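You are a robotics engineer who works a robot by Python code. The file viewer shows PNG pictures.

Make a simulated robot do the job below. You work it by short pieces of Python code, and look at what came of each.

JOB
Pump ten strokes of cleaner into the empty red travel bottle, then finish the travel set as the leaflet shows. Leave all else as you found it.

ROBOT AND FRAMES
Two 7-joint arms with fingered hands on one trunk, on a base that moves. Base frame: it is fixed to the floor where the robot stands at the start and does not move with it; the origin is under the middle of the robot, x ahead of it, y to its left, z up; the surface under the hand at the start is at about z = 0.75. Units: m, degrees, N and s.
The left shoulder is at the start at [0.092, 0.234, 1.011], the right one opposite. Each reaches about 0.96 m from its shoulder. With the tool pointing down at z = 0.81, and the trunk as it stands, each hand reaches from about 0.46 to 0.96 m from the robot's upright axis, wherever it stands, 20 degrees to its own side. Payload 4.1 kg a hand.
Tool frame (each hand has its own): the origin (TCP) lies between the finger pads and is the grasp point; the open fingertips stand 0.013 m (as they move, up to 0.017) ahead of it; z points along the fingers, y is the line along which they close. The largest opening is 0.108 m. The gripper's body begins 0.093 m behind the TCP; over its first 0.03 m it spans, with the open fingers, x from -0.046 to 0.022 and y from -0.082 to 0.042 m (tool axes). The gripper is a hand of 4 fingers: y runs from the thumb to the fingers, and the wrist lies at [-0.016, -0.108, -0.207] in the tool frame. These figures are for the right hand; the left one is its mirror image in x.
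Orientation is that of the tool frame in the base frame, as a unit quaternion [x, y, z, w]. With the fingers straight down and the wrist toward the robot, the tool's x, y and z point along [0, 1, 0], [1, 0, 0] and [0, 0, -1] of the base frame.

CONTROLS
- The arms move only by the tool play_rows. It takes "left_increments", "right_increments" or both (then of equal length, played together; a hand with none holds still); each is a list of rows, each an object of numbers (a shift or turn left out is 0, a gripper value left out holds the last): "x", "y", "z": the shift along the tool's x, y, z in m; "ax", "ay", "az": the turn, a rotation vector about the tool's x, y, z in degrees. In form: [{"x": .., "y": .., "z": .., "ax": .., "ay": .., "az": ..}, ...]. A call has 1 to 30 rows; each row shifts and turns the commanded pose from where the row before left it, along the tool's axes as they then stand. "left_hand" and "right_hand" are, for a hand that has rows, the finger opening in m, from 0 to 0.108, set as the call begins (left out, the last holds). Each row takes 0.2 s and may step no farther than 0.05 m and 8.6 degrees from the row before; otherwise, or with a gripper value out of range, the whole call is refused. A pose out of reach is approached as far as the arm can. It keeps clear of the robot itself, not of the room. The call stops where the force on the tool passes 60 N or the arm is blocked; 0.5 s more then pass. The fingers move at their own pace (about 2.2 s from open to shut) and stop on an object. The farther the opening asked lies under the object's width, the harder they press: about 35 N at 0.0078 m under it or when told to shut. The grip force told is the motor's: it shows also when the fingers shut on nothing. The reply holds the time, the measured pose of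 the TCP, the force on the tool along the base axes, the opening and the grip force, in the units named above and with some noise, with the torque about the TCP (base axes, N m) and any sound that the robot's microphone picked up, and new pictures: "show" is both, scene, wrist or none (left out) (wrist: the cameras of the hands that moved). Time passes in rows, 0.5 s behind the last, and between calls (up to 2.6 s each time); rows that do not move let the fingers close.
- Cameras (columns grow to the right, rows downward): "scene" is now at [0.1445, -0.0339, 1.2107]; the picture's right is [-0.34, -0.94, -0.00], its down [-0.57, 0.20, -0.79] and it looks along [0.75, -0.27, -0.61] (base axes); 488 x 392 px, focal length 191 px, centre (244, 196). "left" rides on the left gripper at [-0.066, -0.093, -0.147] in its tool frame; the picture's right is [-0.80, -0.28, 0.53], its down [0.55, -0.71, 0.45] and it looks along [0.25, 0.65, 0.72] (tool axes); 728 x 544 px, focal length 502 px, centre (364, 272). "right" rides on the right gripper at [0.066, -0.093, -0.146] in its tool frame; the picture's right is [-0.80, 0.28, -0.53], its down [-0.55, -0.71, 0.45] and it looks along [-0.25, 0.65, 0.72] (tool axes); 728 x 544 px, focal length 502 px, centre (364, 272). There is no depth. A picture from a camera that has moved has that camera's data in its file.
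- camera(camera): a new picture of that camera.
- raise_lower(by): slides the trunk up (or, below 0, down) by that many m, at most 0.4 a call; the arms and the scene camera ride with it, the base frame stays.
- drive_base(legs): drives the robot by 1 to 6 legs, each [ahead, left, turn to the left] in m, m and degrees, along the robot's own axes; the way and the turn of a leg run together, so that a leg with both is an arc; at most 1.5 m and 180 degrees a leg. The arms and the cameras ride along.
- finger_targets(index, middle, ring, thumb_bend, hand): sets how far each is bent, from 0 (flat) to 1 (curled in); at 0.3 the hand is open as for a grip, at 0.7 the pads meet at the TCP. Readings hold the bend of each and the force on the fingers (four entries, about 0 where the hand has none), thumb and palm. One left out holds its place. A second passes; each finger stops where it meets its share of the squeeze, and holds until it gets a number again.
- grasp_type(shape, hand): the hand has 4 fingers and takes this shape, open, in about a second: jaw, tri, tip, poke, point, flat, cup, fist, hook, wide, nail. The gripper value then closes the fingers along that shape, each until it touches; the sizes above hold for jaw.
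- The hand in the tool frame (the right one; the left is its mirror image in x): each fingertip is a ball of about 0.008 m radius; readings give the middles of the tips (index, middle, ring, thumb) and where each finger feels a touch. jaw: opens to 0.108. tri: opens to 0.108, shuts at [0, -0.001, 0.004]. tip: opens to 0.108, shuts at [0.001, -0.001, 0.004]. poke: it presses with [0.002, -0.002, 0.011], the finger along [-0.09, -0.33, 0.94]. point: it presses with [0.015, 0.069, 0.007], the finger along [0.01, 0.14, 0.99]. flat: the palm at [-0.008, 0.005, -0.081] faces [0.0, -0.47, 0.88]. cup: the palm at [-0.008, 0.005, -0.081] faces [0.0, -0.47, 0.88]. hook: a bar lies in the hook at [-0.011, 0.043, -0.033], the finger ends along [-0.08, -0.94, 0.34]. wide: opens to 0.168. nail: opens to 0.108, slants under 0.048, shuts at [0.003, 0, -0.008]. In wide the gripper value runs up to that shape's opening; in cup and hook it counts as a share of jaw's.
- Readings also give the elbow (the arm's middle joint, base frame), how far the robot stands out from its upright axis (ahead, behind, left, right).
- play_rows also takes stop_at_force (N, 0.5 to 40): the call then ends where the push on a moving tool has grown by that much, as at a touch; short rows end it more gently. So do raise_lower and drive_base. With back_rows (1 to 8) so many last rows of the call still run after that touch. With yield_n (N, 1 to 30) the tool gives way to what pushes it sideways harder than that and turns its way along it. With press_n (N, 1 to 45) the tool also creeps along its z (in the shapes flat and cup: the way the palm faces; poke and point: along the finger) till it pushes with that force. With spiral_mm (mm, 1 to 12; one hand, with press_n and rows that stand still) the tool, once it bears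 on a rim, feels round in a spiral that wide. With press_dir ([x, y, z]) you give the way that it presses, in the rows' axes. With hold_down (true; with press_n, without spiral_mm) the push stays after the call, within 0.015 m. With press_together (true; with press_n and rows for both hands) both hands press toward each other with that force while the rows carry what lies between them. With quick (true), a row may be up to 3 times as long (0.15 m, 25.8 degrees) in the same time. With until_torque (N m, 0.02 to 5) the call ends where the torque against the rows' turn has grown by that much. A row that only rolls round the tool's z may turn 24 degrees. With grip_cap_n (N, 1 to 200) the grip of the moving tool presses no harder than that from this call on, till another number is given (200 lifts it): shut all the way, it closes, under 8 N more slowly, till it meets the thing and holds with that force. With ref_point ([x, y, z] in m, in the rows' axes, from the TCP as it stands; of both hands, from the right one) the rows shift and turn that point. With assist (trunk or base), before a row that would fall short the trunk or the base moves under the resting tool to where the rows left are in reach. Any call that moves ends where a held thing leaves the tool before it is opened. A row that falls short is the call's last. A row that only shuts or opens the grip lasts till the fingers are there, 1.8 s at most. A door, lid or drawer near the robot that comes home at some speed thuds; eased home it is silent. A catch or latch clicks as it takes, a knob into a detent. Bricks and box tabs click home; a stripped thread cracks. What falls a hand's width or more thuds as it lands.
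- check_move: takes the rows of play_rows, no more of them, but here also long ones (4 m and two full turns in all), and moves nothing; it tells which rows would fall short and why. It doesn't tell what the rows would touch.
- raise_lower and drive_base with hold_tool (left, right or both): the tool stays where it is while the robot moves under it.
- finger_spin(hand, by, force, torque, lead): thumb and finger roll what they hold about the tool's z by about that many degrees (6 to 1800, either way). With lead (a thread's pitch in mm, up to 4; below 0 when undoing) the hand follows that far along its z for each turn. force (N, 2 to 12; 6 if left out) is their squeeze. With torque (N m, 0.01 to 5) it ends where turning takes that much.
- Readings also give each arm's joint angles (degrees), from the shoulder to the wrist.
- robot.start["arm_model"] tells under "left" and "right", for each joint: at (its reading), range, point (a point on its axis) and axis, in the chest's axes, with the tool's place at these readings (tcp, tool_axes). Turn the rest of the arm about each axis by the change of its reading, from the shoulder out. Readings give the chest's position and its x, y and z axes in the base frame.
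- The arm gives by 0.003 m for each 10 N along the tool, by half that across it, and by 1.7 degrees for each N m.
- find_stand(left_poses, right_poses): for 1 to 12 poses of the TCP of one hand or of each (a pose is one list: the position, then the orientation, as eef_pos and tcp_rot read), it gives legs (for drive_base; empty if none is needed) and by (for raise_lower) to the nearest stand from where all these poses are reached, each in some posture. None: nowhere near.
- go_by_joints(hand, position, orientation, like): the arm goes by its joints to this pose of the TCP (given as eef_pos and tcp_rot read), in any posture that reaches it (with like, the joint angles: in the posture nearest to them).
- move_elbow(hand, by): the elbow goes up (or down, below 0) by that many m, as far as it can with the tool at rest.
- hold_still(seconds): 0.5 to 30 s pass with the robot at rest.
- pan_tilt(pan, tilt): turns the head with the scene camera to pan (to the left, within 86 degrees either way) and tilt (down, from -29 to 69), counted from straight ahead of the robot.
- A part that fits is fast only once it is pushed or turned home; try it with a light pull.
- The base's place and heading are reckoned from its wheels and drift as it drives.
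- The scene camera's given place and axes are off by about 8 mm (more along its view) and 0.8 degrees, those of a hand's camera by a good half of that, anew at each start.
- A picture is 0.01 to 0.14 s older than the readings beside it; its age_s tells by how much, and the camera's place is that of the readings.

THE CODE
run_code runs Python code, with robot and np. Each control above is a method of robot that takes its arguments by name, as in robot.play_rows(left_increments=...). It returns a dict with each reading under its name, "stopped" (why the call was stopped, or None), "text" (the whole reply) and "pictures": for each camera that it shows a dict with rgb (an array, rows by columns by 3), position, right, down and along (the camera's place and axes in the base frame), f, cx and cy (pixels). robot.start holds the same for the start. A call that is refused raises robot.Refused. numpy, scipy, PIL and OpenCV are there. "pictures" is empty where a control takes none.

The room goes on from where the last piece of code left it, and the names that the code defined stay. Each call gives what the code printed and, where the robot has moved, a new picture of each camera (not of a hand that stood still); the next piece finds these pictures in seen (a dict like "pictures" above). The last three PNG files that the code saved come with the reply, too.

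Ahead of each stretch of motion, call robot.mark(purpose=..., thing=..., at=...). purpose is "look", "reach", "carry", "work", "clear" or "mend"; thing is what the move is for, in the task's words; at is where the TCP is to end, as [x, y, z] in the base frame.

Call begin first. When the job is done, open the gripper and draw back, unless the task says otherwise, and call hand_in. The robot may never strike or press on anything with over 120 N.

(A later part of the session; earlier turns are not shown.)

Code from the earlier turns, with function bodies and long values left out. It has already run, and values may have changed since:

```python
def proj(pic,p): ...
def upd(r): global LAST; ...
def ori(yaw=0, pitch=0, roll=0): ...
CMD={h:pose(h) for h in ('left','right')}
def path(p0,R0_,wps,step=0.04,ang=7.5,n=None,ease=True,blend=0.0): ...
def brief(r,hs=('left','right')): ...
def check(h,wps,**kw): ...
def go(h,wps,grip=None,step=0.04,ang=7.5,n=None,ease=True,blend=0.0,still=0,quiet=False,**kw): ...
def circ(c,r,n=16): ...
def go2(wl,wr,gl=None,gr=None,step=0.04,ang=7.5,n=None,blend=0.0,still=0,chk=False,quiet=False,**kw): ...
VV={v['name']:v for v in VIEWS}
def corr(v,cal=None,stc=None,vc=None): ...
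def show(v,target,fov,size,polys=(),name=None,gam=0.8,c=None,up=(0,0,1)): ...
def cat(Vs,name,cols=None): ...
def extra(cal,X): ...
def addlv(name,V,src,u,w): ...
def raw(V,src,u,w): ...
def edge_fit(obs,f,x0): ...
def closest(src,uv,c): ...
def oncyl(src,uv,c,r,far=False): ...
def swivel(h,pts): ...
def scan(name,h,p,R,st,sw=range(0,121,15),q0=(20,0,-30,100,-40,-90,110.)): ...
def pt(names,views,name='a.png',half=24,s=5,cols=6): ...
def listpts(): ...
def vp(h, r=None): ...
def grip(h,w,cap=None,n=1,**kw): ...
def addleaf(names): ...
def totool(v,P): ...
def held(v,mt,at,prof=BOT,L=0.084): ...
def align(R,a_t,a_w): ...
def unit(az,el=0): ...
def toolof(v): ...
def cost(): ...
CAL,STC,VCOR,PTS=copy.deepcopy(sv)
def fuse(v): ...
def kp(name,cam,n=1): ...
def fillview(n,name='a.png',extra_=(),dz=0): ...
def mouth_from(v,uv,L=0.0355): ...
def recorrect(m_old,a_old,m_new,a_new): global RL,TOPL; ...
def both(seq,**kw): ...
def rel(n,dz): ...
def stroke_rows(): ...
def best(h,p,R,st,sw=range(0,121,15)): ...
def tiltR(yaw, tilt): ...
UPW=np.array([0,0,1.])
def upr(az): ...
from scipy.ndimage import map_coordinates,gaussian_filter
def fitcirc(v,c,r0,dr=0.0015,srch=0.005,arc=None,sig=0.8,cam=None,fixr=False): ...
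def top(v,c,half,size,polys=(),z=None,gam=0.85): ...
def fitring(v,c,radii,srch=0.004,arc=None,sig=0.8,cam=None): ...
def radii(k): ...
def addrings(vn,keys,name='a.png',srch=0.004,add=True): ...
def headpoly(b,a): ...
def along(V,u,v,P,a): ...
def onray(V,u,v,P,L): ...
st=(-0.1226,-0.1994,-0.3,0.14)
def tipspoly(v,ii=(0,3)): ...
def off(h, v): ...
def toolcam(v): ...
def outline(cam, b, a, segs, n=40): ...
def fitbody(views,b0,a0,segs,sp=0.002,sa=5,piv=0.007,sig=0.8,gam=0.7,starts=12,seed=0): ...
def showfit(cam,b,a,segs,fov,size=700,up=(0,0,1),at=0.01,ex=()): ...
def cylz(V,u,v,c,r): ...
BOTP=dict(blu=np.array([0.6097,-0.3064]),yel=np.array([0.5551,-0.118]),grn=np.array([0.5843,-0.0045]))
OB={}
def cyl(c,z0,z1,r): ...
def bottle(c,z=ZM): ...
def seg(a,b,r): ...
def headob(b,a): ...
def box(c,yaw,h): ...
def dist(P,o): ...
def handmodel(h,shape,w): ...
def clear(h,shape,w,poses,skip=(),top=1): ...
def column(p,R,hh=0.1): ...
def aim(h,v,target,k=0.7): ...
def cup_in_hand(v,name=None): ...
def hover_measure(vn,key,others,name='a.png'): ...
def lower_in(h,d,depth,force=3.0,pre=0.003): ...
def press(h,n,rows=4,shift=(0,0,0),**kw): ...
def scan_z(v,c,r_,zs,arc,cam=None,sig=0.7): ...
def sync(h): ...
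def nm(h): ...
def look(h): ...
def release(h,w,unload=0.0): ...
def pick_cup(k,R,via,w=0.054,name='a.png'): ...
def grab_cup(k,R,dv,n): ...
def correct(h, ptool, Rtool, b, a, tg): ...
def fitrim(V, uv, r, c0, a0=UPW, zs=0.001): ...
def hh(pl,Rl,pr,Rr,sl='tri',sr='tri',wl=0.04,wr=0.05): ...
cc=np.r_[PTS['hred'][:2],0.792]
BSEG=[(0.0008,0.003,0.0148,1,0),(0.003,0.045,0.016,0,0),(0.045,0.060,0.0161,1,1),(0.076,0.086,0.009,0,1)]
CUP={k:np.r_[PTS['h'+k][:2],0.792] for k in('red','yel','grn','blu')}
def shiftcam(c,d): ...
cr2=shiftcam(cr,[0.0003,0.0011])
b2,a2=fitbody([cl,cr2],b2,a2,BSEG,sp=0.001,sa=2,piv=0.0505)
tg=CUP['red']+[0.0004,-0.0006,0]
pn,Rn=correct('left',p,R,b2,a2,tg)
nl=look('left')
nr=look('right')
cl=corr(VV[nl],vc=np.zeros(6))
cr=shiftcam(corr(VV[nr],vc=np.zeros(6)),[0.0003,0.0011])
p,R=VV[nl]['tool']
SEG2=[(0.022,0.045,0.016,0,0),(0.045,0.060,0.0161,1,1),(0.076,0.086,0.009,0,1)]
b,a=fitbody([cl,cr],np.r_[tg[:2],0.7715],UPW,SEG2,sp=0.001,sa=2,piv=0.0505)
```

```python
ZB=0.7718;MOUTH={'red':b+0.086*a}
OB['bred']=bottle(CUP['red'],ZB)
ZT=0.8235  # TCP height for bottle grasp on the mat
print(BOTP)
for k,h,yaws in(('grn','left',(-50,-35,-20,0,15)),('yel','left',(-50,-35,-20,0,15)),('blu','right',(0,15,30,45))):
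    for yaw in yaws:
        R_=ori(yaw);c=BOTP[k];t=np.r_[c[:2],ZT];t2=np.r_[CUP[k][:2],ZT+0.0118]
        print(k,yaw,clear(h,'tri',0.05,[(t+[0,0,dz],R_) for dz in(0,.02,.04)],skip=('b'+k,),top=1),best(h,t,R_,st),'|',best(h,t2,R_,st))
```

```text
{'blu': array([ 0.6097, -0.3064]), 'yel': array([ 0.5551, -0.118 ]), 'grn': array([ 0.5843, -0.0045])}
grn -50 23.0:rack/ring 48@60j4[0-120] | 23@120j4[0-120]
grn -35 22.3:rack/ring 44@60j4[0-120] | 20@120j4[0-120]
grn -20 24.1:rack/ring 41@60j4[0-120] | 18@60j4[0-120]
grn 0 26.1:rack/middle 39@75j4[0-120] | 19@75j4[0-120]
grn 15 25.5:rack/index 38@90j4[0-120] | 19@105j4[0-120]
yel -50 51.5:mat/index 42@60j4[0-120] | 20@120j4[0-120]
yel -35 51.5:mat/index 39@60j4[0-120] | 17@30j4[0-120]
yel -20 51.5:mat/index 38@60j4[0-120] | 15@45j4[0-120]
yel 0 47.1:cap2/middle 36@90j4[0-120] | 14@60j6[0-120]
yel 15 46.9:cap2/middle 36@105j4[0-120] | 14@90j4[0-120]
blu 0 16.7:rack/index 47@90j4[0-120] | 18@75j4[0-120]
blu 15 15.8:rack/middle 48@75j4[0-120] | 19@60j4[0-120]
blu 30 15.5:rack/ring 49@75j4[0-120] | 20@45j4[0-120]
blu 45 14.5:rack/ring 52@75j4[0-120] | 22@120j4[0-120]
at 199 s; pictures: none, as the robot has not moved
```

```python
RLb=ori(-35);RRb=ori(35)
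pl0,Rl0=CMD['left'];pr0,Rr0=CMD['right']
hl=np.r_[BOTP['grn'],0.866];hr=np.r_[BOTP['blu'],0.866]
wl=[(pl0+[0,0.004,0.052],Rl0),(hl+[-0.03,-0.008,0.018],RLb),(hl,RLb)]
wr=[(pr0+[0.03,-0.02,0.025],RRb),(hr+[-0.03,0.018,0.018],RRb),(hr,RRb)]
print(clear('left','tri',0.052,path(pl0,Rl0,wl,step=0.006,ang=3,blend=2),top=3),'|',clear('right','tri',0.052,path(pr0,Rr0,wr,step=0.006,ang=3,blend=2),top=3))
r=go2(wl,wr,chk=True,blend=0.5,step=0.035)
if 'every row' in r['text']:
    robot.mark(purpose='clear',thing='red bottle',at=(pl0+[0,0.004,0.052]).tolist())
    release('left',0.052,0.0)
    robot.mark(purpose='reach',thing='green bottle and blue bottle',at=np.r_[BOTP['grn'],ZT].tolist())
    go2(wl,wr,blend=0.5,step=0.035,still=1)
    nl=look('left');nr=look('right');BF={}
    Vs=[]
    for k,n in(('grn',nl),('blu',nr)):
        cam=corr(VV[n],vc=np.zeros(6));b,a=fitbody([cam],np.r_[BOTP[k],0.7602],UPW,BSEG,sp=[0.0015,0.0015,0.0004],sa=0.3,piv=0.058);BF[k]=b+0.058*a
        print(k,BF[k],((BF[k][:2]-BOTP[k])*1000).round(1));Vs.append(showfit(cam,b,a,BSEG,32,700,at=0.05))
    cat(Vs,'a.png')
```

```text
9.7:bred/thumb 20.7:bgrn/middle 26.1:Hred/middle | 21.6:bblu/middle 28.8:rack/middle 33.9:Hblu/middle
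9 every row is in reach
left fingertips at the last pose, as now bent (base frame): [[0.594, -0.023, 0.862], [0.606, -0.008, 0.862], [0.596, 0.021, 0.937], [0.567, 0.009, 0.863]]
right fingertips at the last pose, as now bent (base frame): [[0.632, -0.281, 0.861], [0.643, -0.297, 0.861], [0.618, -0.334, 0.925], [0.584, -0.33, 0.862]]
left p [ 0.5848 -0.0055  0.8651] z [-0.003 -0.006 -1.   ] y [ 0.819 -0.573  0.001] F [0.2, -1.4, -0.3] T [0.01, -0.02, -0.04] w 0.0514 g 0.1 ff [0.0, 0.0, 0.0, 0.0, 0.0, 0.2] J [65.7, 60.6, -69.9, 105.1, 65.0, -48.9, 30.5]
right p [ 0.6108 -0.3103  0.8654] z [ 0.005  0.002 -1.   ] y [0.818 0.575 0.005] F [0.5, -0.6, -0.4] T [-0.02, 0.0, 0.02] w 0.0518 g 0.0 ff [0.0, 0.0, 0.0, 0.1, 0.1, 0.0] J [61.0, 43.9, -56.9, 97.5, 56.9, -62.2, 28.9]
   left joints allow a turn about the tool's z of : [130.0, -150.0]
   right joints allow a turn about the tool's z of : [160.0, -90.0]
   left err mm [ 0.5 -1.  -0.9] deg [-0.36  0.2   0.03]
   right err mm [ 1.1 -3.9 -0.6] deg [ 0.1  -0.31  0.08]
fit [ 0.33 -2.55  0.1   0.06 -0.43] -32.97 [-33. -33. -33. -33. -33.]
grn [ 0.5846 -0.007   0.8183] [ 0.3 -2.5]
fit [ 0.51 -1.01  0.07  0.06 -0.14] -25.89 [-25.9 -25.9 -25.9 -25.9 -25.9]
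blu [ 0.6102 -0.3074  0.8183] [ 0.5 -1. ]
at 203 s; pictures: scene, right, left, a.png
```

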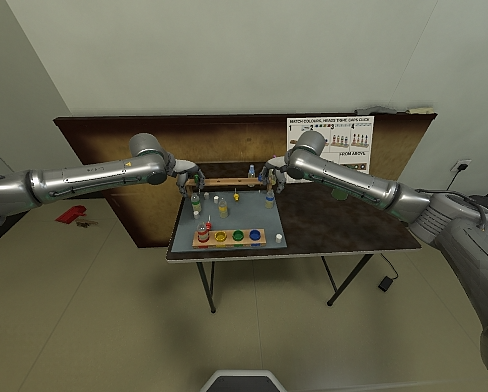

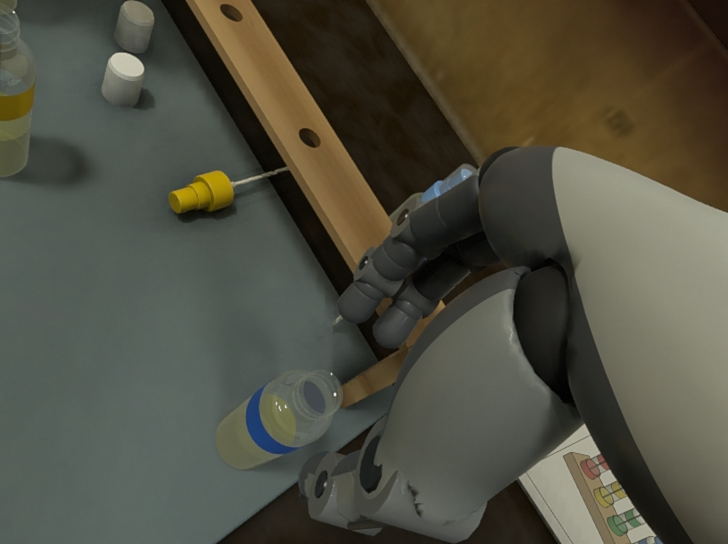

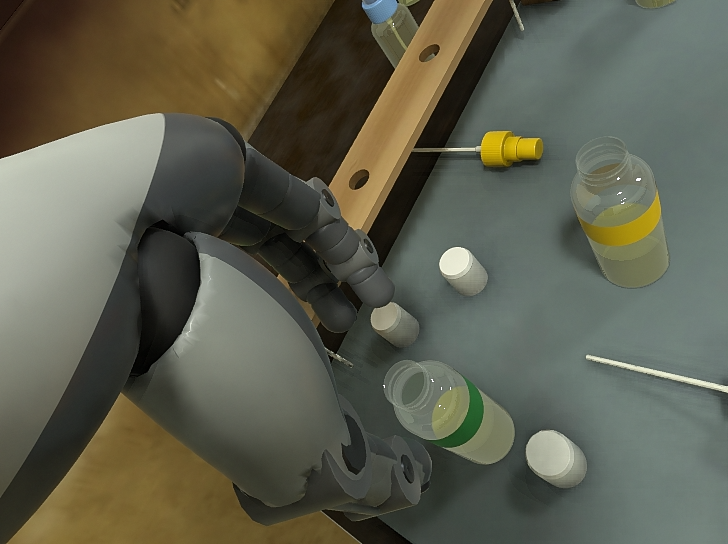

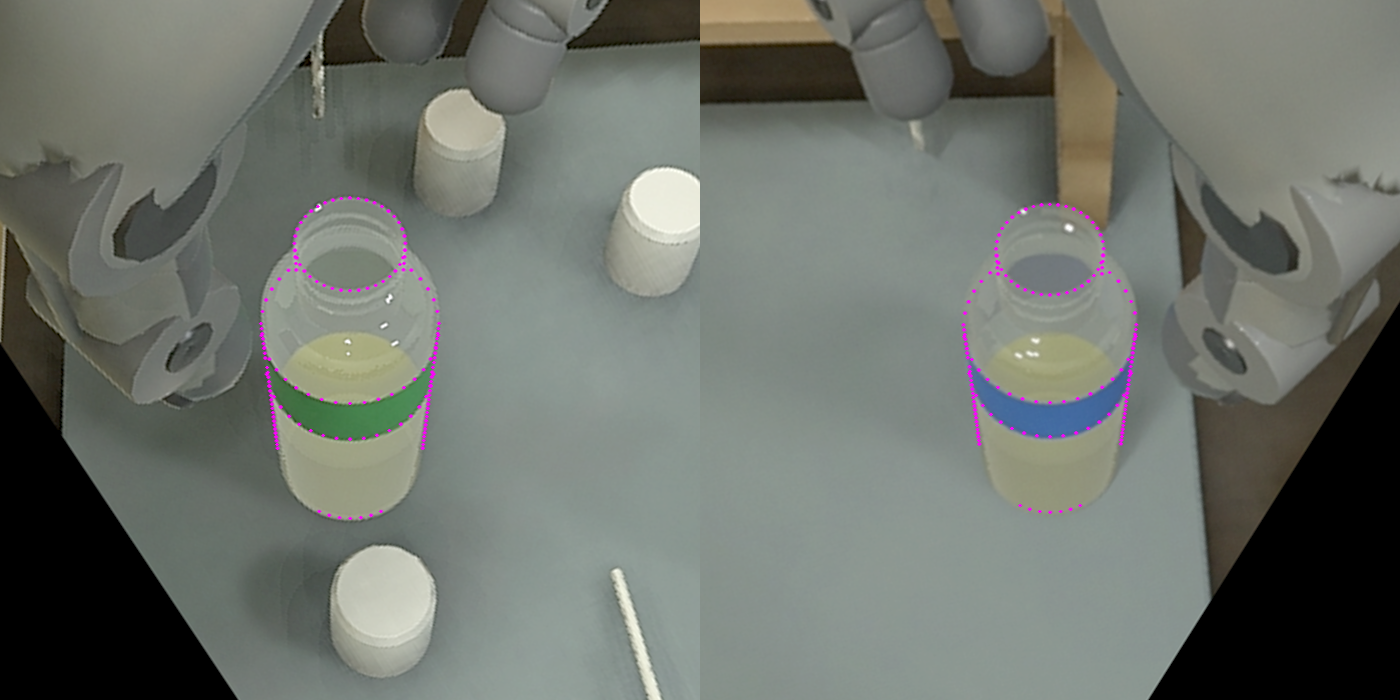

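```python
ZT=0.8205;W={}
for k,n,h,R_ in(('grn',nl,'left',RLb),('blu',nr,'right',RRb)):
    t=np.r_[BF[k][:2],ZT]+R_.apply([0,0.0008,0]);W[h]=[(CMD[h][0]+t-VV[n]['tool'][0],R_)]
go2(W['left'],W['right'],step=0.016,quiet=True)
r=upd(robot.play_rows(left_increments=[dict(x=0.)]*2,right_increments=[dict(x=0.)]*2,left_hand=0.0,right_hand=0.0,grip_cap_n=8));brief(r)
nl=look('left');nr=look('right');Vs=[];INH={}
for k,n,h in(('grn',nl,'left'),('blu',nr,'right')):
    cam=corr(VV[n],vc=np.zeros(6));p,R=VV[n]['tool'];b,a=fitbody([cam],np.r_[BF[k][:2],0.7602],UPW,BSEG,sp=[0.0012,0.0012,0.0004],sa=1.5,piv=0.056)
    INH[h]=(R.inv().apply(b-p),R.inv().apply(a));print(k,b,a,INH[h]);Vs.append(showfit(cam,b,a,BSEG,32,700,at=0.05))
cat(Vs,'a.png')
```

```text
left p [ 0.5857 -0.0068  0.8193] z [-0.003 -0.006 -1.   ] y [ 0.819 -0.573  0.001] F [-0.7, -0.2, -0.4] T [-0.01, 0.0, 0.01] w 0.0237 g 5.8 ff [3.8, 1.7, 0.0, 0.0, 5.7, 0.0] J [61.4, 57.8, -71.5, 102.1, 59.8, -45.2, 31.0]
right p [ 0.6121 -0.3058  0.8193] z [ 0.005  0.002 -1.   ] y [0.818 0.575 0.005] F [-0.1, -0.1, -1.0] T [0.01, -0.01, -0.03] w 0.0243 g 8.2 ff [4.5, 3.7, 0.0, 0.0, 7.9, 0.0] J [57.4, 41.3, -58.8, 94.5, 52.6, -58.2, 28.5]
   left_mean force : [0.16, 0.1, 0.05]
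   left_touch : [[-0.0069, 0.0137, 0.0054], [0.007, 0.0114, 0.004], None, [0.0003, -0.0169, 0.0031]]
   right_mean force : [0.16, 0.24, 0.2]
   right_touch : [[0.0083, 0.0116, 0.0043], [-0.0065, 0.0131, 0.0043], None, [-0.0009, -0.0166, 0.0033]]
   left joints allow a turn about the tool's z of : [110.0, -150.0]
   right joints allow a turn about the tool's z of : [150.0, -90.0]
fit [-0.91  0.08 -0.05 -0.78 -0.7 ] -26.73 [-26.7 -26.7 -26.7 -26.7 -26.7]
grn [ 0.5831 -0.0061  0.7602] [ 0.0108 -0.0148  0.9998] (array([-0.0008, -0.0024,  0.0594]), array([-0.0113,  0.0176, -0.9998]))
fit [-1.06  0.83 -0.12  1.16 -0.15] -21.32 [-21.3 -21.3 -21.3 -21.3 -21.3]
blu [ 0.6089 -0.3077  0.7601] [0.0046 0.0198 0.9998] (array([ 0.    , -0.0035,  0.0592]), array([ 0.0117,  0.0196, -0.9997]))
at 207 s; pictures: scene, right, left, a.png
```

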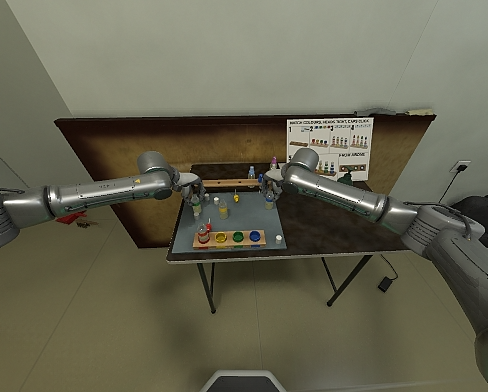

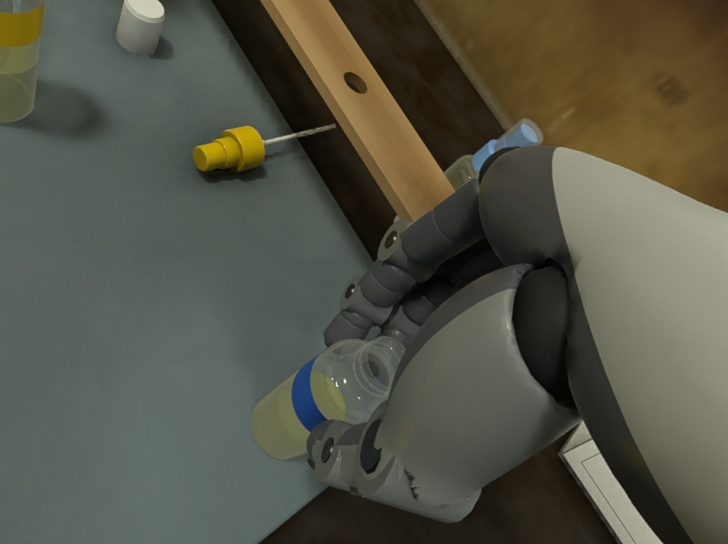

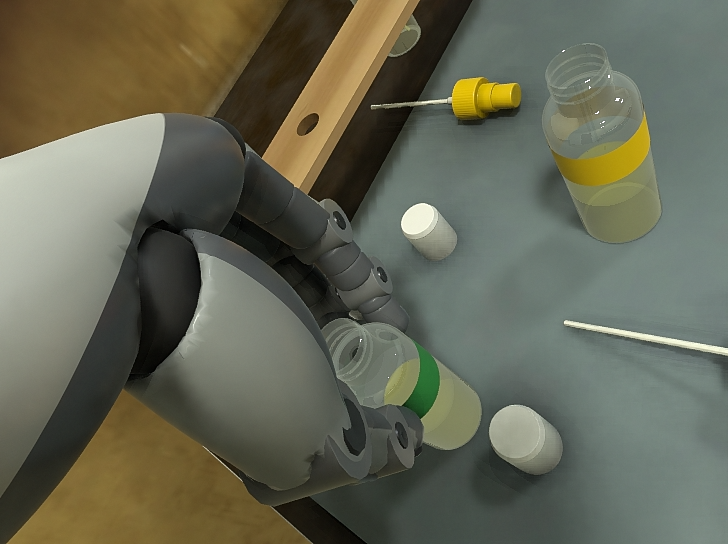

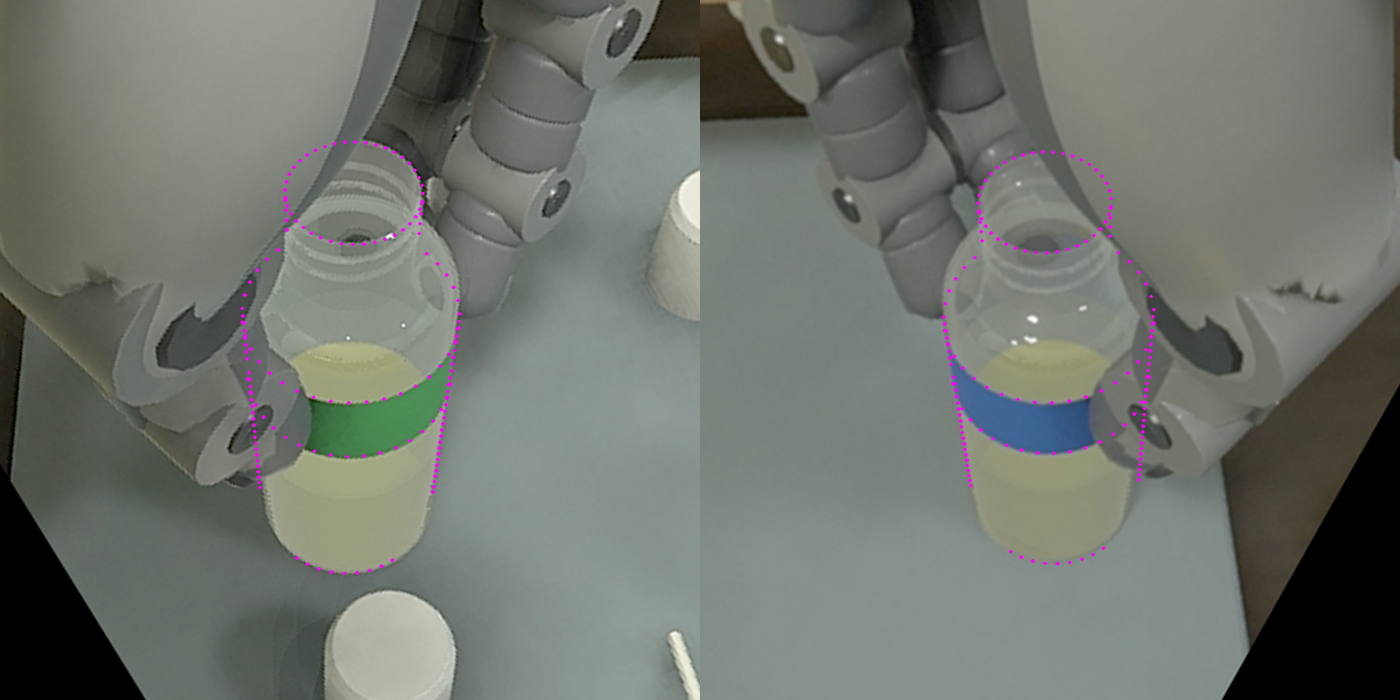

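```python
pl0,Rl0=CMD['left'];pr0,Rr0=CMD['right']
hr=np.r_[CUP['blu'][:2],0.8015]-RRb.apply(INH['right'][0])
wl=[(pl0+[-0.002,0,0.042],RLb),(np.array([0.50,-0.085,0.875]),ori(-42))]
wr=[(pr0+[-0.003,0,0.04],RRb),(hr+[0.02,-0.008,0.018],RRb),(hr,RRb)]
print(clear('left','tri',0.03,path(pl0,Rl0,wl,step=0.006,ang=3,blend=2),skip=('bgrn',),top=3),hh(*wl[-1],*wr[-1]))
r=go2(wl,wr,chk=True,blend=0.6,step=0.028)
robot.mark(purpose='carry',thing='blue bottle',at=(hr-[0,0,0.03]).tolist())
go2(wl,wr,blend=0.6,step=0.028,still=1)
def bottle_hover(h,k,other=None,name='a.png'):
    n=look(h);cam=corr(VV[n],vc=np.zeros(6));p,R=VV[n]['tool'];cams=[cam]
    w=cam['position']-CUP[k];az=np.degrees(np.arctan2(w[1],w[0]))
    tg,s=fitring(VV[n],CUP[k],[.0191,.0172],0.003,cam=cam,arc=(az-65,az+65));print(' cup',((tg-CUP[k])*1000).round(1),round(s,1))
    bt,at=INH[h];b,a=fitbody(cams,p+R.apply(bt),R.apply(at),BSEG,sp=[0.0008,0.0008,0.0006],sa=2,piv=0.056)
    print(' bottle',b,a,'in tool',R.inv().apply(b+0.056*a-p),'to cup',((tg-b)*1000).round(1))
    Vs=[showfit(cam,b,a,BSEG,32,800,at=0.03,ex=[circ(tg,.0191,36)])]
    if other:
        c2=corr(VV[look(other)],vc=np.zeros(6));Vs.append(showfit(c2,b,a,BSEG,28,800,at=0.03,ex=[circ(tg,.0191,36)]))
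    cat(Vs,name);return p,R,b,a,tg
HV=bottle_hover('right','blu','left')
```

```text
22.0:rack/ring 25.6:Hgrn/ring 28.4:byel/index (np.float64(87.2), 'index', 'index')
10 every row is in reach
left fingertips at the last pose, as now bent (base frame): [[0.507, -0.104, 0.87], [0.519, -0.089, 0.871], [0.514, -0.06, 0.941], [0.484, -0.068, 0.872]]
right fingertips at the last pose, as now bent (base frame): [[0.451, -0.221, 0.855], [0.46, -0.236, 0.855], [0.45, -0.265, 0.926], [0.423, -0.253, 0.856]]
left p [ 0.5005 -0.0842  0.8743] z [-0.001 -0.003 -1.   ] y [ 0.743 -0.669  0.001] F [-0.5, 0.1, -0.6] T [0.03, -0.04, -0.02] w 0.0224 g 7.8 ff [5.2, 3.7, 0.0, 0.0, 7.4, 0.0] J [63.5, 58.5, -69.5, 120.1, 55.5, -54.5, 40.5]
right p [ 0.4397 -0.2377  0.8601] z [ 0.005  0.002 -1.   ] y [0.818 0.575 0.005] F [0.1, 0.5, 0.8] T [0.0, 0.02, -0.03] w 0.0231 g 7.7 ff [4.6, 3.6, 0.1, 0.0, 7.8, 0.0] J [52.7, 42.8, -60.7, 127.6, 38.7, -77.4, 53.3]
   left_touch : [[-0.0068, 0.0126, 0.0037], [0.0072, 0.0115, 0.0043], None, [0.0002, -0.0178, 0.0029]]
   right_touch : [[0.008, 0.0128, 0.0045], [-0.0056, 0.0121, 0.0048], None, [-0.0008, -0.0174, 0.0024]]
   left joints allow a turn about the tool's z of : [200.0, -130.0]
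   right joints allow a turn about the tool's z of : [100.0, -230.0]
   left err mm [ 0.5  0.8 -0.7] deg [-0.15  0.06  0.01]
   right err mm [-1.5 -0.5 -0.6] deg [ 0.1  -0.31  0.08]
 cup [0.2 0.6 0. ] 7.3
fit [ 0.09  0.41 -0.04 -0.45 -0.08] -23.73 [-23.7 -23.7 -23.7 -23.7 -23.7]
 bottle [ 0.4372 -0.2396  0.801 ] [0.0056 0.0112 0.9999] in tool [ 0.001  -0.0021  0.0032] to cup [ 1.3  1.  -9. ]
at 210 s; pictures: scene, right, left, a.png
```

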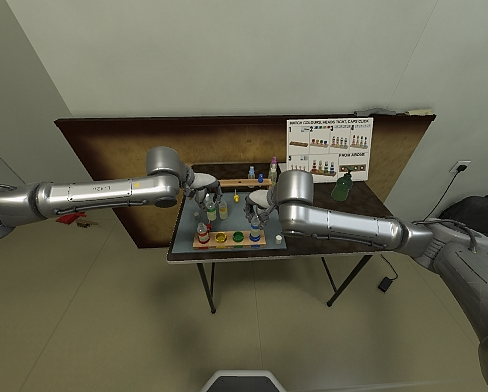

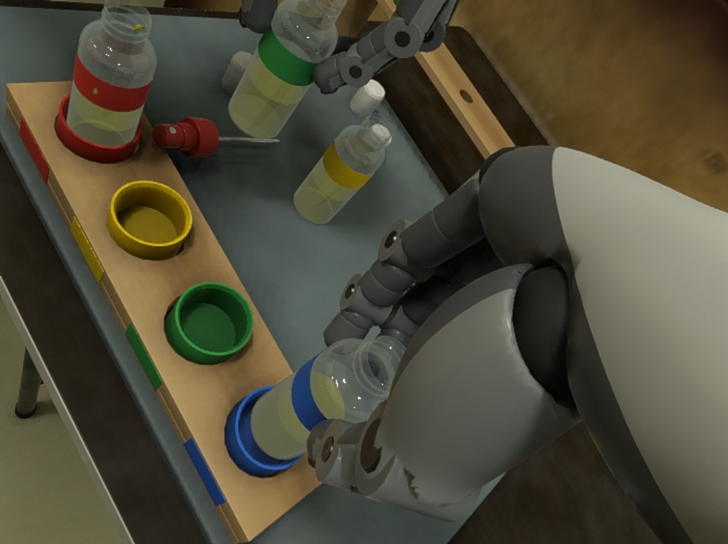

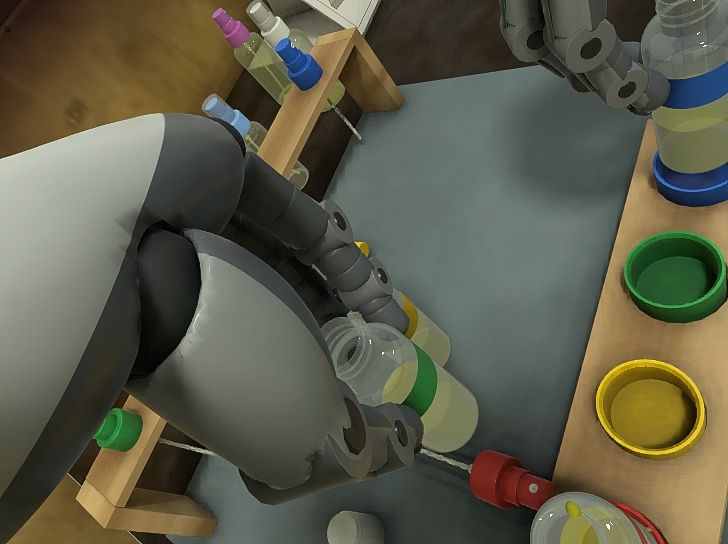

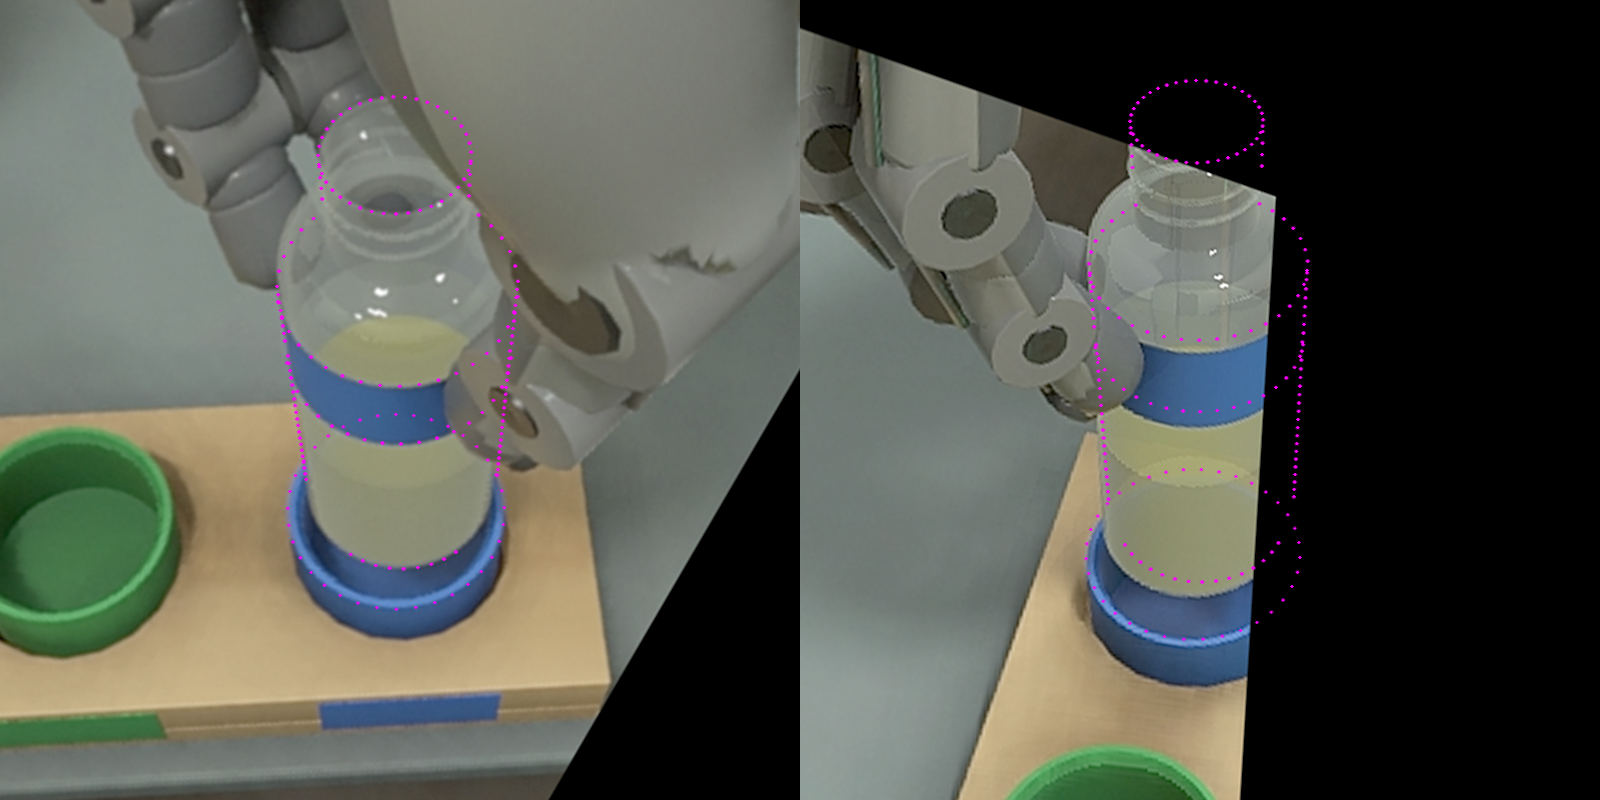

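```python
def bottle_in(h,k,HV,adj=(0,0,0)):
    p,R,b,a,tg=HV;pn,Rn=correct(h,p,R,b,a,tg+np.array(adj))
    r=go(h,[(pn+[0,0,0.003],Rn),(pn+[0,0,-0.025],Rn)],step=0.005,ang=2,ease=False,stop_at_force=3.0)
    n=look(h);cam=corr(VV[n],vc=np.zeros(6));p2,R2=VV[n]['tool'];print('sunk',round((pn[2]-CMD[h][0][2])*1000,1))
    b2,a2=fitbody([cam],p2+R2.apply(R.inv().apply(b-p)),UPW,SEG2,sp=[0.0008,0.0008,0.0006],sa=1.5,piv=0.056);print(b2,a2)
    cat([showfit(cam,b2,a2,SEG2,32,800,at=0.03)],'a.png');return b2,a2
b2,a2=bottle_in('right','blu',HV,(-0.0003,0,0))
```

```text
STOPPED: stopped in row 7 (right hand): the force on the tool changed by as much as was asked; the commanded pose now lies on the row's line, as far along as the tool got
right p [ 0.4391 -0.2388  0.8316] z [ 0.011  0.012 -1.   ] y [0.818 0.575 0.016] F [-0.1, -0.1, 1.1] T [-0.02, 0.02, 0.01] w 0.0247 g 7.7 ff [4.9, 3.8, 0.0, 0.0, 8.1, 0.1] J [49.5, 42.0, -62.1, 125.9, 34.6, -74.5, 52.5]
   left_touch : [[-0.007, 0.0116, 0.0044], [0.0074, 0.0113, 0.0039], None, [0.0015, -0.0166, 0.0028]]
   right_touch : [[0.0083, 0.0131, 0.0041], [-0.0062, 0.0133, 0.0049], None, [-0.001, -0.0169, 0.0035]]
   right joints allow a turn about the tool's z of : [100.0, -230.0]
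   stopped in row 7 (right hand) : the force on the tool changed by as much as was asked; the commanded pose now lies on the row's line, as far along as the tool got
   err mm [-2.8 -2.   4.9] deg [ 0.07 -0.31  0.07]
sunk 20.1
fit [-0.08 -0.16  0.08  0.94 -1.56] -24.18 [-24.2 -24.2 -24.2 -24.2 -24.2]
[ 0.436  -0.2397  0.7728] [0.0287 0.0136 0.9995]
at 212 s; pictures: scene, right, a.png
```

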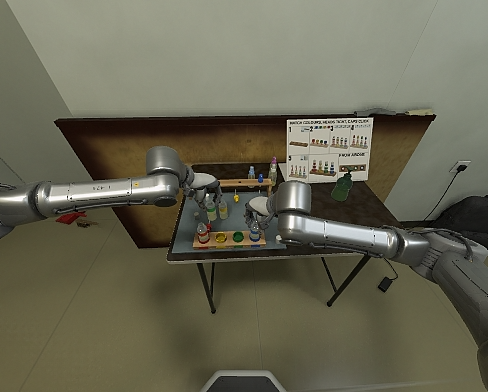

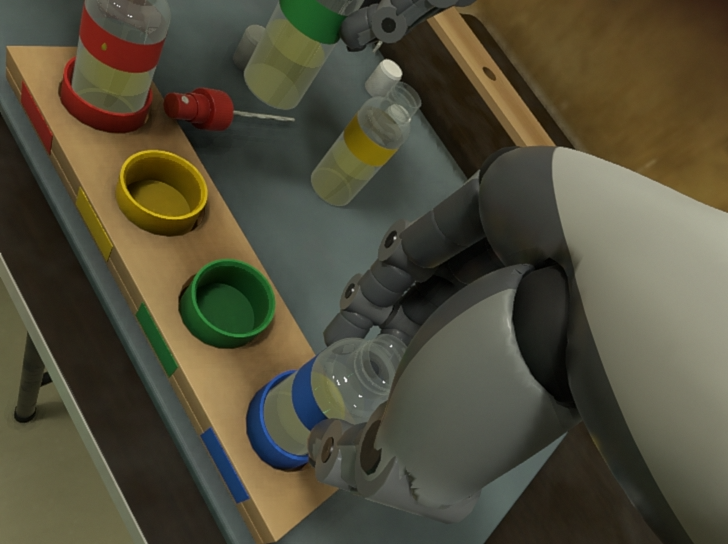

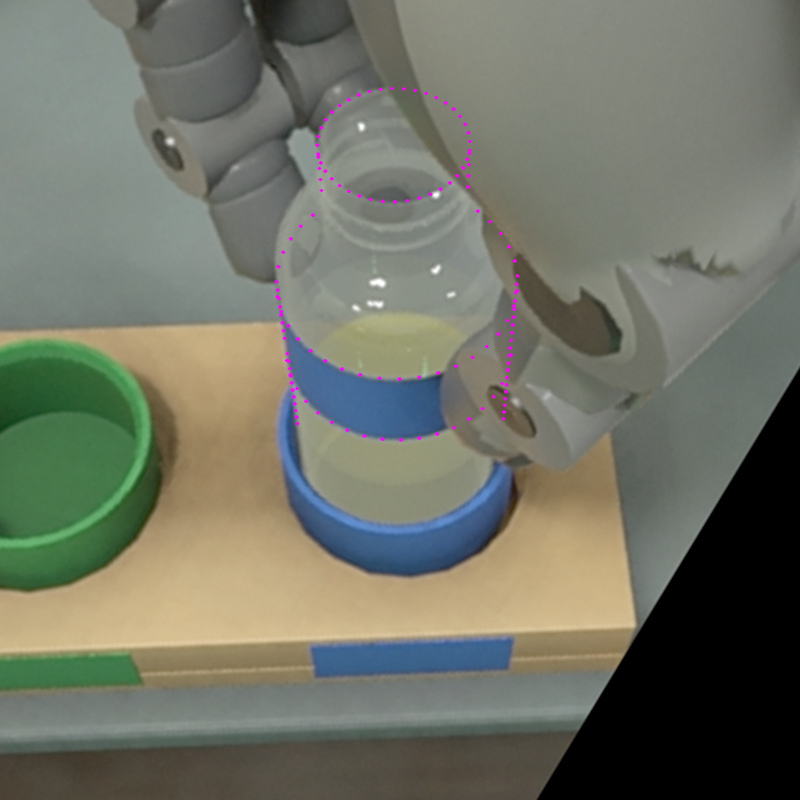

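```python
OB['bblu']=bottle(CUP['blu'],ZB)
pl0,Rl0=CMD['left'];pr0,Rr0=CMD['right'];RLp=ori(-28)
hl=np.r_[CUP['grn'][:2],0.8015]-RLp.apply(INH['left'][0])
wr=[(pr0+[0,0,0.047],RRb),(np.array([0.50,-0.335,0.89]),ori(45))]
wl=[(hl+[0.014,0.02,0.016],RLp),(hl,RLp)]
print(clear('left','tri',0.03,path(pl0,Rl0,wl,step=0.006,ang=3,blend=2),skip=('bgrn',),top=3),clear('left','tri',0.046,[(hl-[0,0,0.03],RLp)],skip=('bgrn',),top=3),hh(*wl[-1],*wr[-1]))
check('left',wl+[(hl-[0,0,0.03],RLp)])
robot.mark(purpose='clear',thing='blue bottle',at=wr[-1][0].tolist())
release('right',0.05,0.0)
go('right',wr,blend=0.4,step=0.035,quiet=True)
robot.mark(purpose='carry',thing='green bottle',at=(hl-[0,0,0.03]).tolist())
go('left',wl,blend=0.6,step=0.028,still=1)
HV=bottle_hover('left','grn','right')
```

```text
24.4:bblu/index 31.7:byel/middle 36.2:bred/thumb 18.2:bblu/index 29.2:cgrn/thumb 34.5:cblu/index (np.float64(93.9), 'index', 'index')
5 every row is in reach
left fingertips at the last pose, as now bent (base frame): [[0.449, -0.196, 0.827], [0.457, -0.179, 0.827], [0.447, -0.152, 0.902], [0.418, -0.167, 0.828]]
left p [ 0.4377 -0.1806  0.8614] z [-0.005  0.001 -1.   ] y [ 0.882 -0.472 -0.005] F [-1.0, -0.6, 0.2] T [-0.04, 0.04, 0.03] w 0.0235 g 8.6 ff [5.9, 4.5, 0.0, 0.0, 8.0, 0.1] J [62.2, 44.0, -72.0, 127.6, 37.1, -76.6, 69.7]
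   left_touch : [[-0.0062, 0.012, 0.0041], [0.0068, 0.0121, 0.0033], None, [0.0007, -0.017, 0.0026]]
   left joints allow a turn about the tool's z of : [230.0, -100.0]
   err mm [-0.  -0.9  0.5] deg [ 0.08  0.31 -0.15]
 cup [ 1.1 -1.2  0. ] 6.0
fit [ 0.23  0.65  0.1   0.94 -0.88] -31.01 [-31. -31. -31. -31. -31.]
 bottle [ 0.435  -0.1803  0.8022] [ 0.0329 -0.0046  0.9994] in tool [-0.0008 -0.0015  0.0033] to cup [  1.3  -0.2 -10.2]
at 218 s; pictures: scene, right, left, a.png
```

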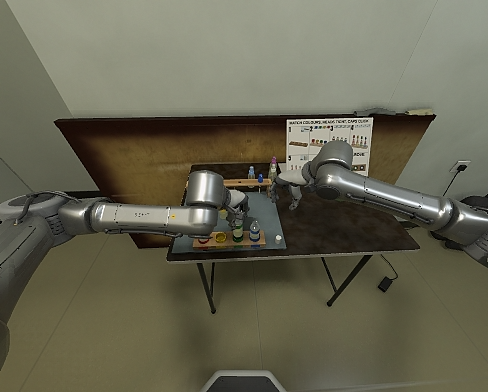

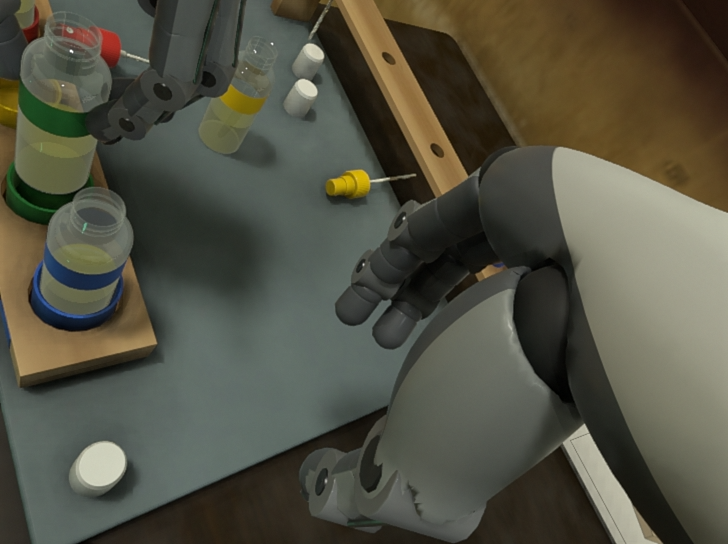

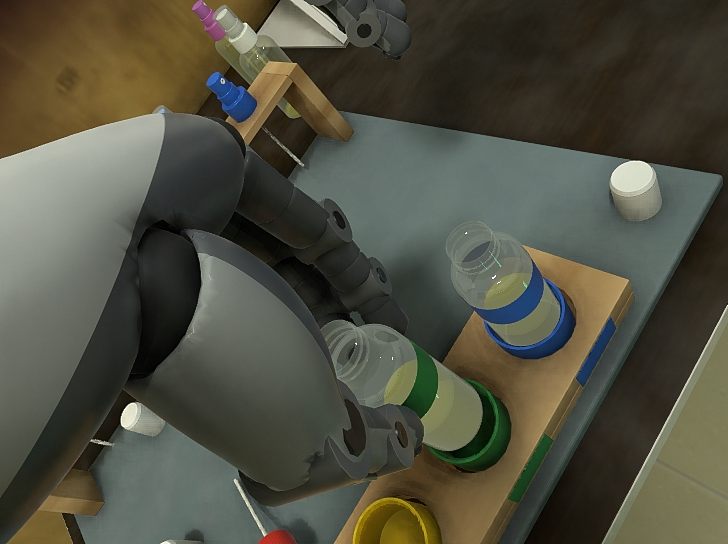

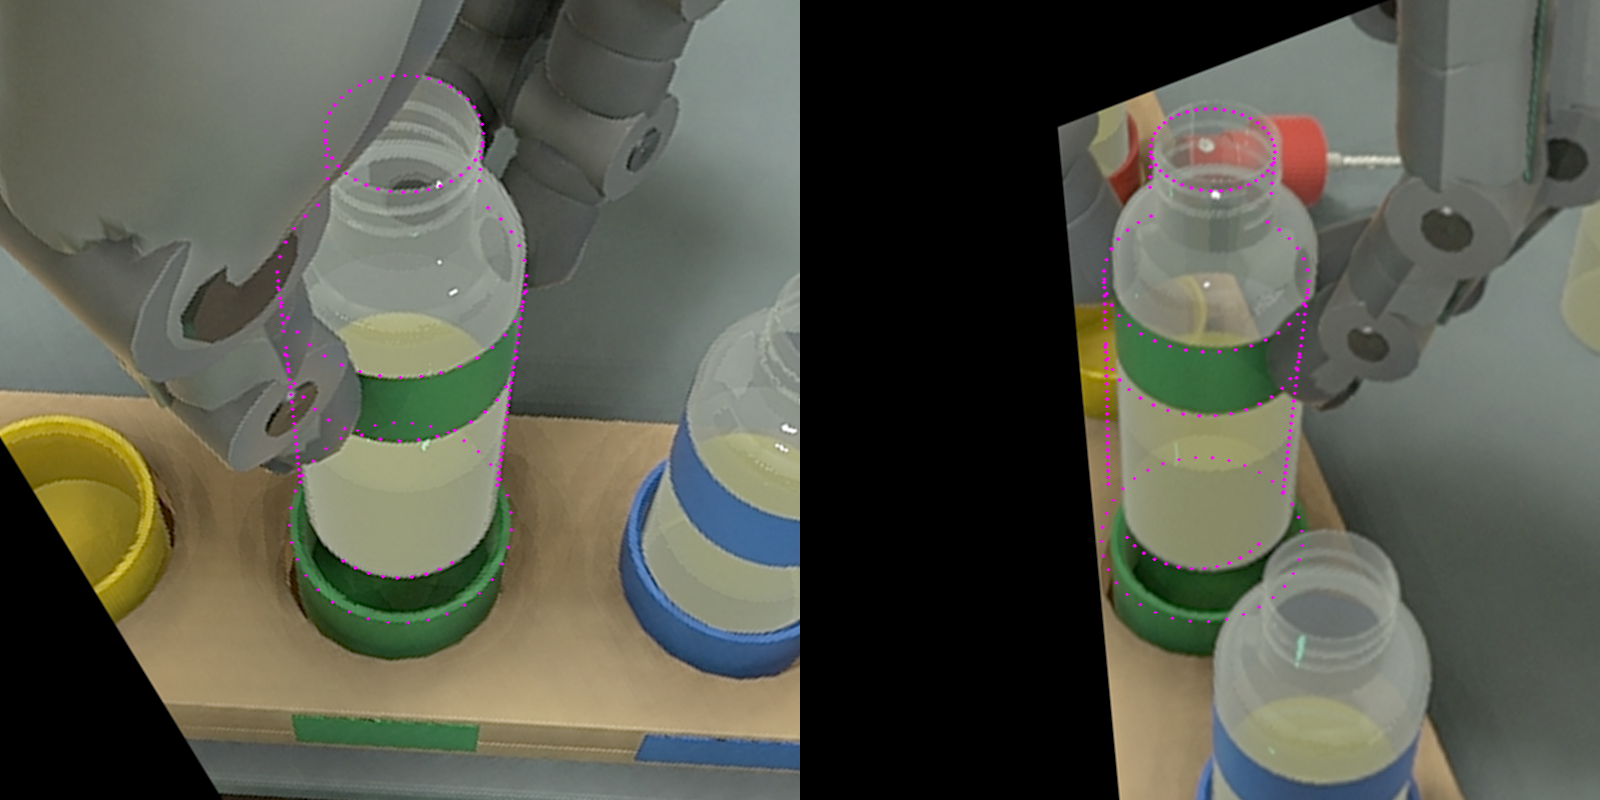

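```python
p,R,b,a,tg=HV;a=np.array([0.022,-0.005,1.]);a/=np.linalg.norm(a);HV=(p,R,b+[0.0007,0,0],a,tg)
b2,a2=bottle_in('left','grn',HV)
```

```text
STOPPED: stopped in row 8 (left hand): the force on the tool changed by as much as was asked; the commanded pose now lies on the row's line, as far along as the tool got
left p [ 0.4383 -0.1786  0.8306] z [ 0.014 -0.003 -1.   ] y [ 0.883 -0.469  0.014] F [-0.4, -0.2, -0.1] T [-0.01, 0.01, -0.01] w 0.0243 g 8.2 ff [6.1, 4.7, 0.0, 0.0, 8.6, 0.0] J [58.8, 43.0, -74.5, 126.0, 30.8, -74.6, 70.2]
   left_touch : [[-0.0073, 0.0109, 0.0042], [0.0067, 0.0121, 0.0041], None, [0.0005, -0.0165, 0.0031]]
   left joints allow a turn about the tool's z of : [240.0, -100.0]
   stopped in row 8 (left hand) : the force on the tool changed by as much as was asked; the commanded pose now lies on the row's line, as far along as the tool got
   err mm [1.3 1.  4.8] deg [0.09 0.47 0.01]
sunk 20.2
fit [-0.25  0.19  0.28 -0.2  -1.99] -30.19 [-30.2 -30.2 -30.2 -30.2 -30.2]
[ 0.4343 -0.1779  0.7716] [ 0.0342 -0.0068  0.9994]
at 220 s; pictures: scene, left, a.png
```

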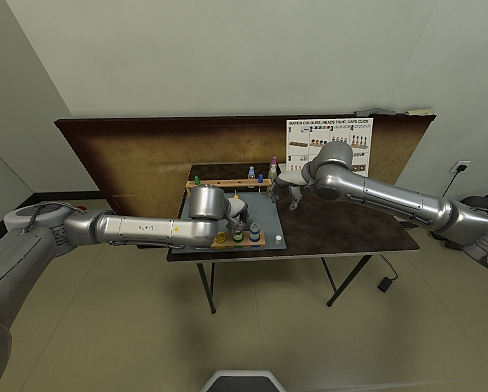

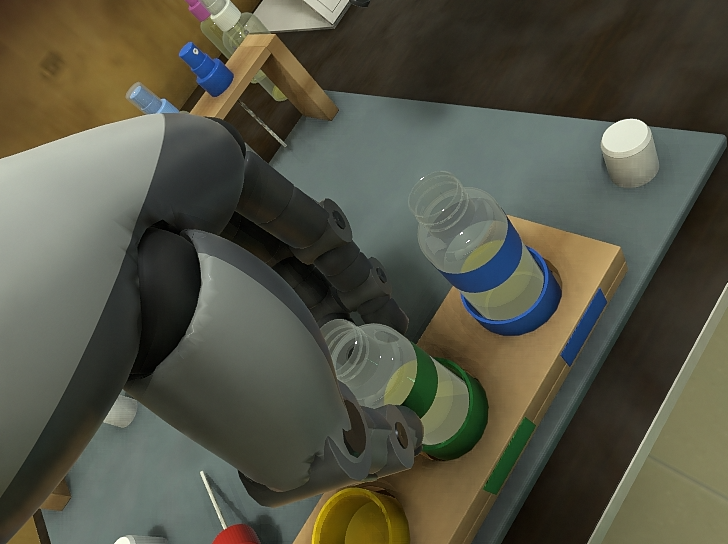

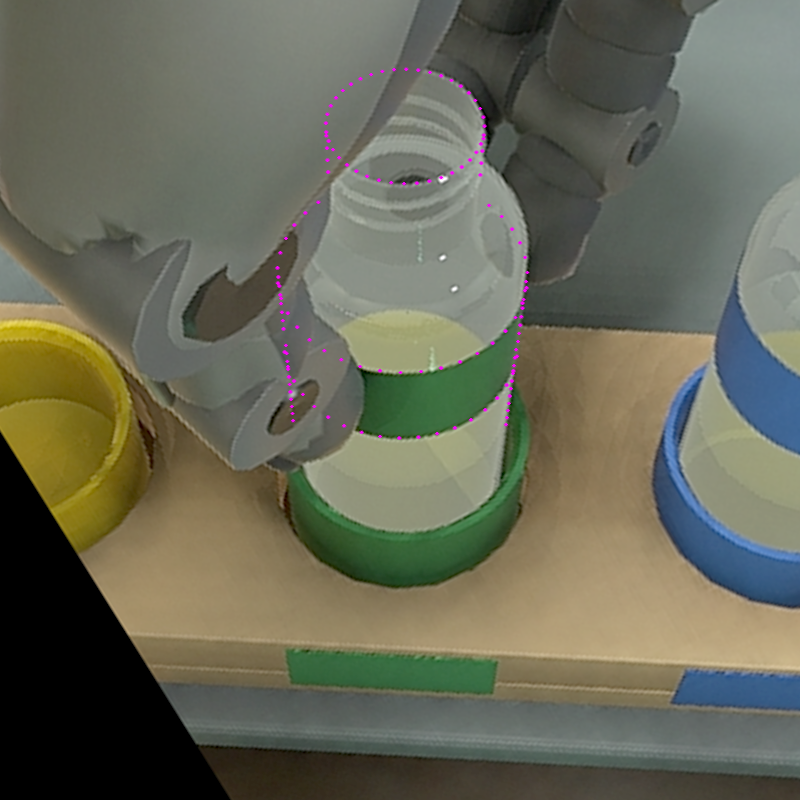

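```python
OB['bgrn']=bottle(CUP['grn'],ZB)
pl0,Rl0=CMD['left'];hl=np.r_[BOTP['yel'],0.866]
wl=[(pl0+[0,0,0.05],RLp),(hl+[-0.025,-0.012,0.016],RLp),(hl,RLp)]
print(clear('left','tri',0.05,path(pl0,Rl0,wl,step=0.006,ang=3,blend=2),top=3))
robot.mark(purpose='clear',thing='green bottle',at=wl[0][0].tolist())
release('left',0.05,0.0)
robot.mark(purpose='reach',thing='yellow bottle',at=np.r_[BOTP['yel'],ZT].tolist())
go('left',wl,blend=0.45,step=0.03,still=1)
nl=look('left');cam=corr(VV[nl],vc=np.zeros(6));b,a=fitbody([cam],np.r_[BOTP['yel'],0.7602],UPW,BSEG,sp=[0.0015,0.0015,0.0004],sa=0.3,piv=0.058);BF['yel']=b+0.058*a
print(((BF['yel'][:2]-BOTP['yel'])*1000).round(1));cat([showfit(cam,b,a,BSEG,32,700,at=0.05)],'a.png')
```

```text
6.8:bgrn/thumb 19.9:bblu/index 20.2:byel/middle
left p [ 0.5558 -0.1175  0.8671] z [ 0.005 -0.004 -1.   ] y [ 0.883 -0.469  0.006] F [-0.6, 0.1, 0.4] T [0.02, 0.01, -0.02] w 0.0499 g 0.1 ff [0.1, 0.0, 0.0, 0.0, 0.1, 0.0] J [64.1, 48.1, -68.5, 110.0, 47.2, -62.5, 53.1]
   left joints allow a turn about the tool's z of : [200.0, -130.0]
   err mm [0.7 0.5 1.1] deg [-0.24 -0.28  0.01]
fit [-0.1  -0.63  0.12  0.1  -0.36] -38.71 [-38.7 -38.7 -38.7 -38.7 -38.7]
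[-0.1 -0.6]
at 224 s; pictures: scene, left, a.png
```

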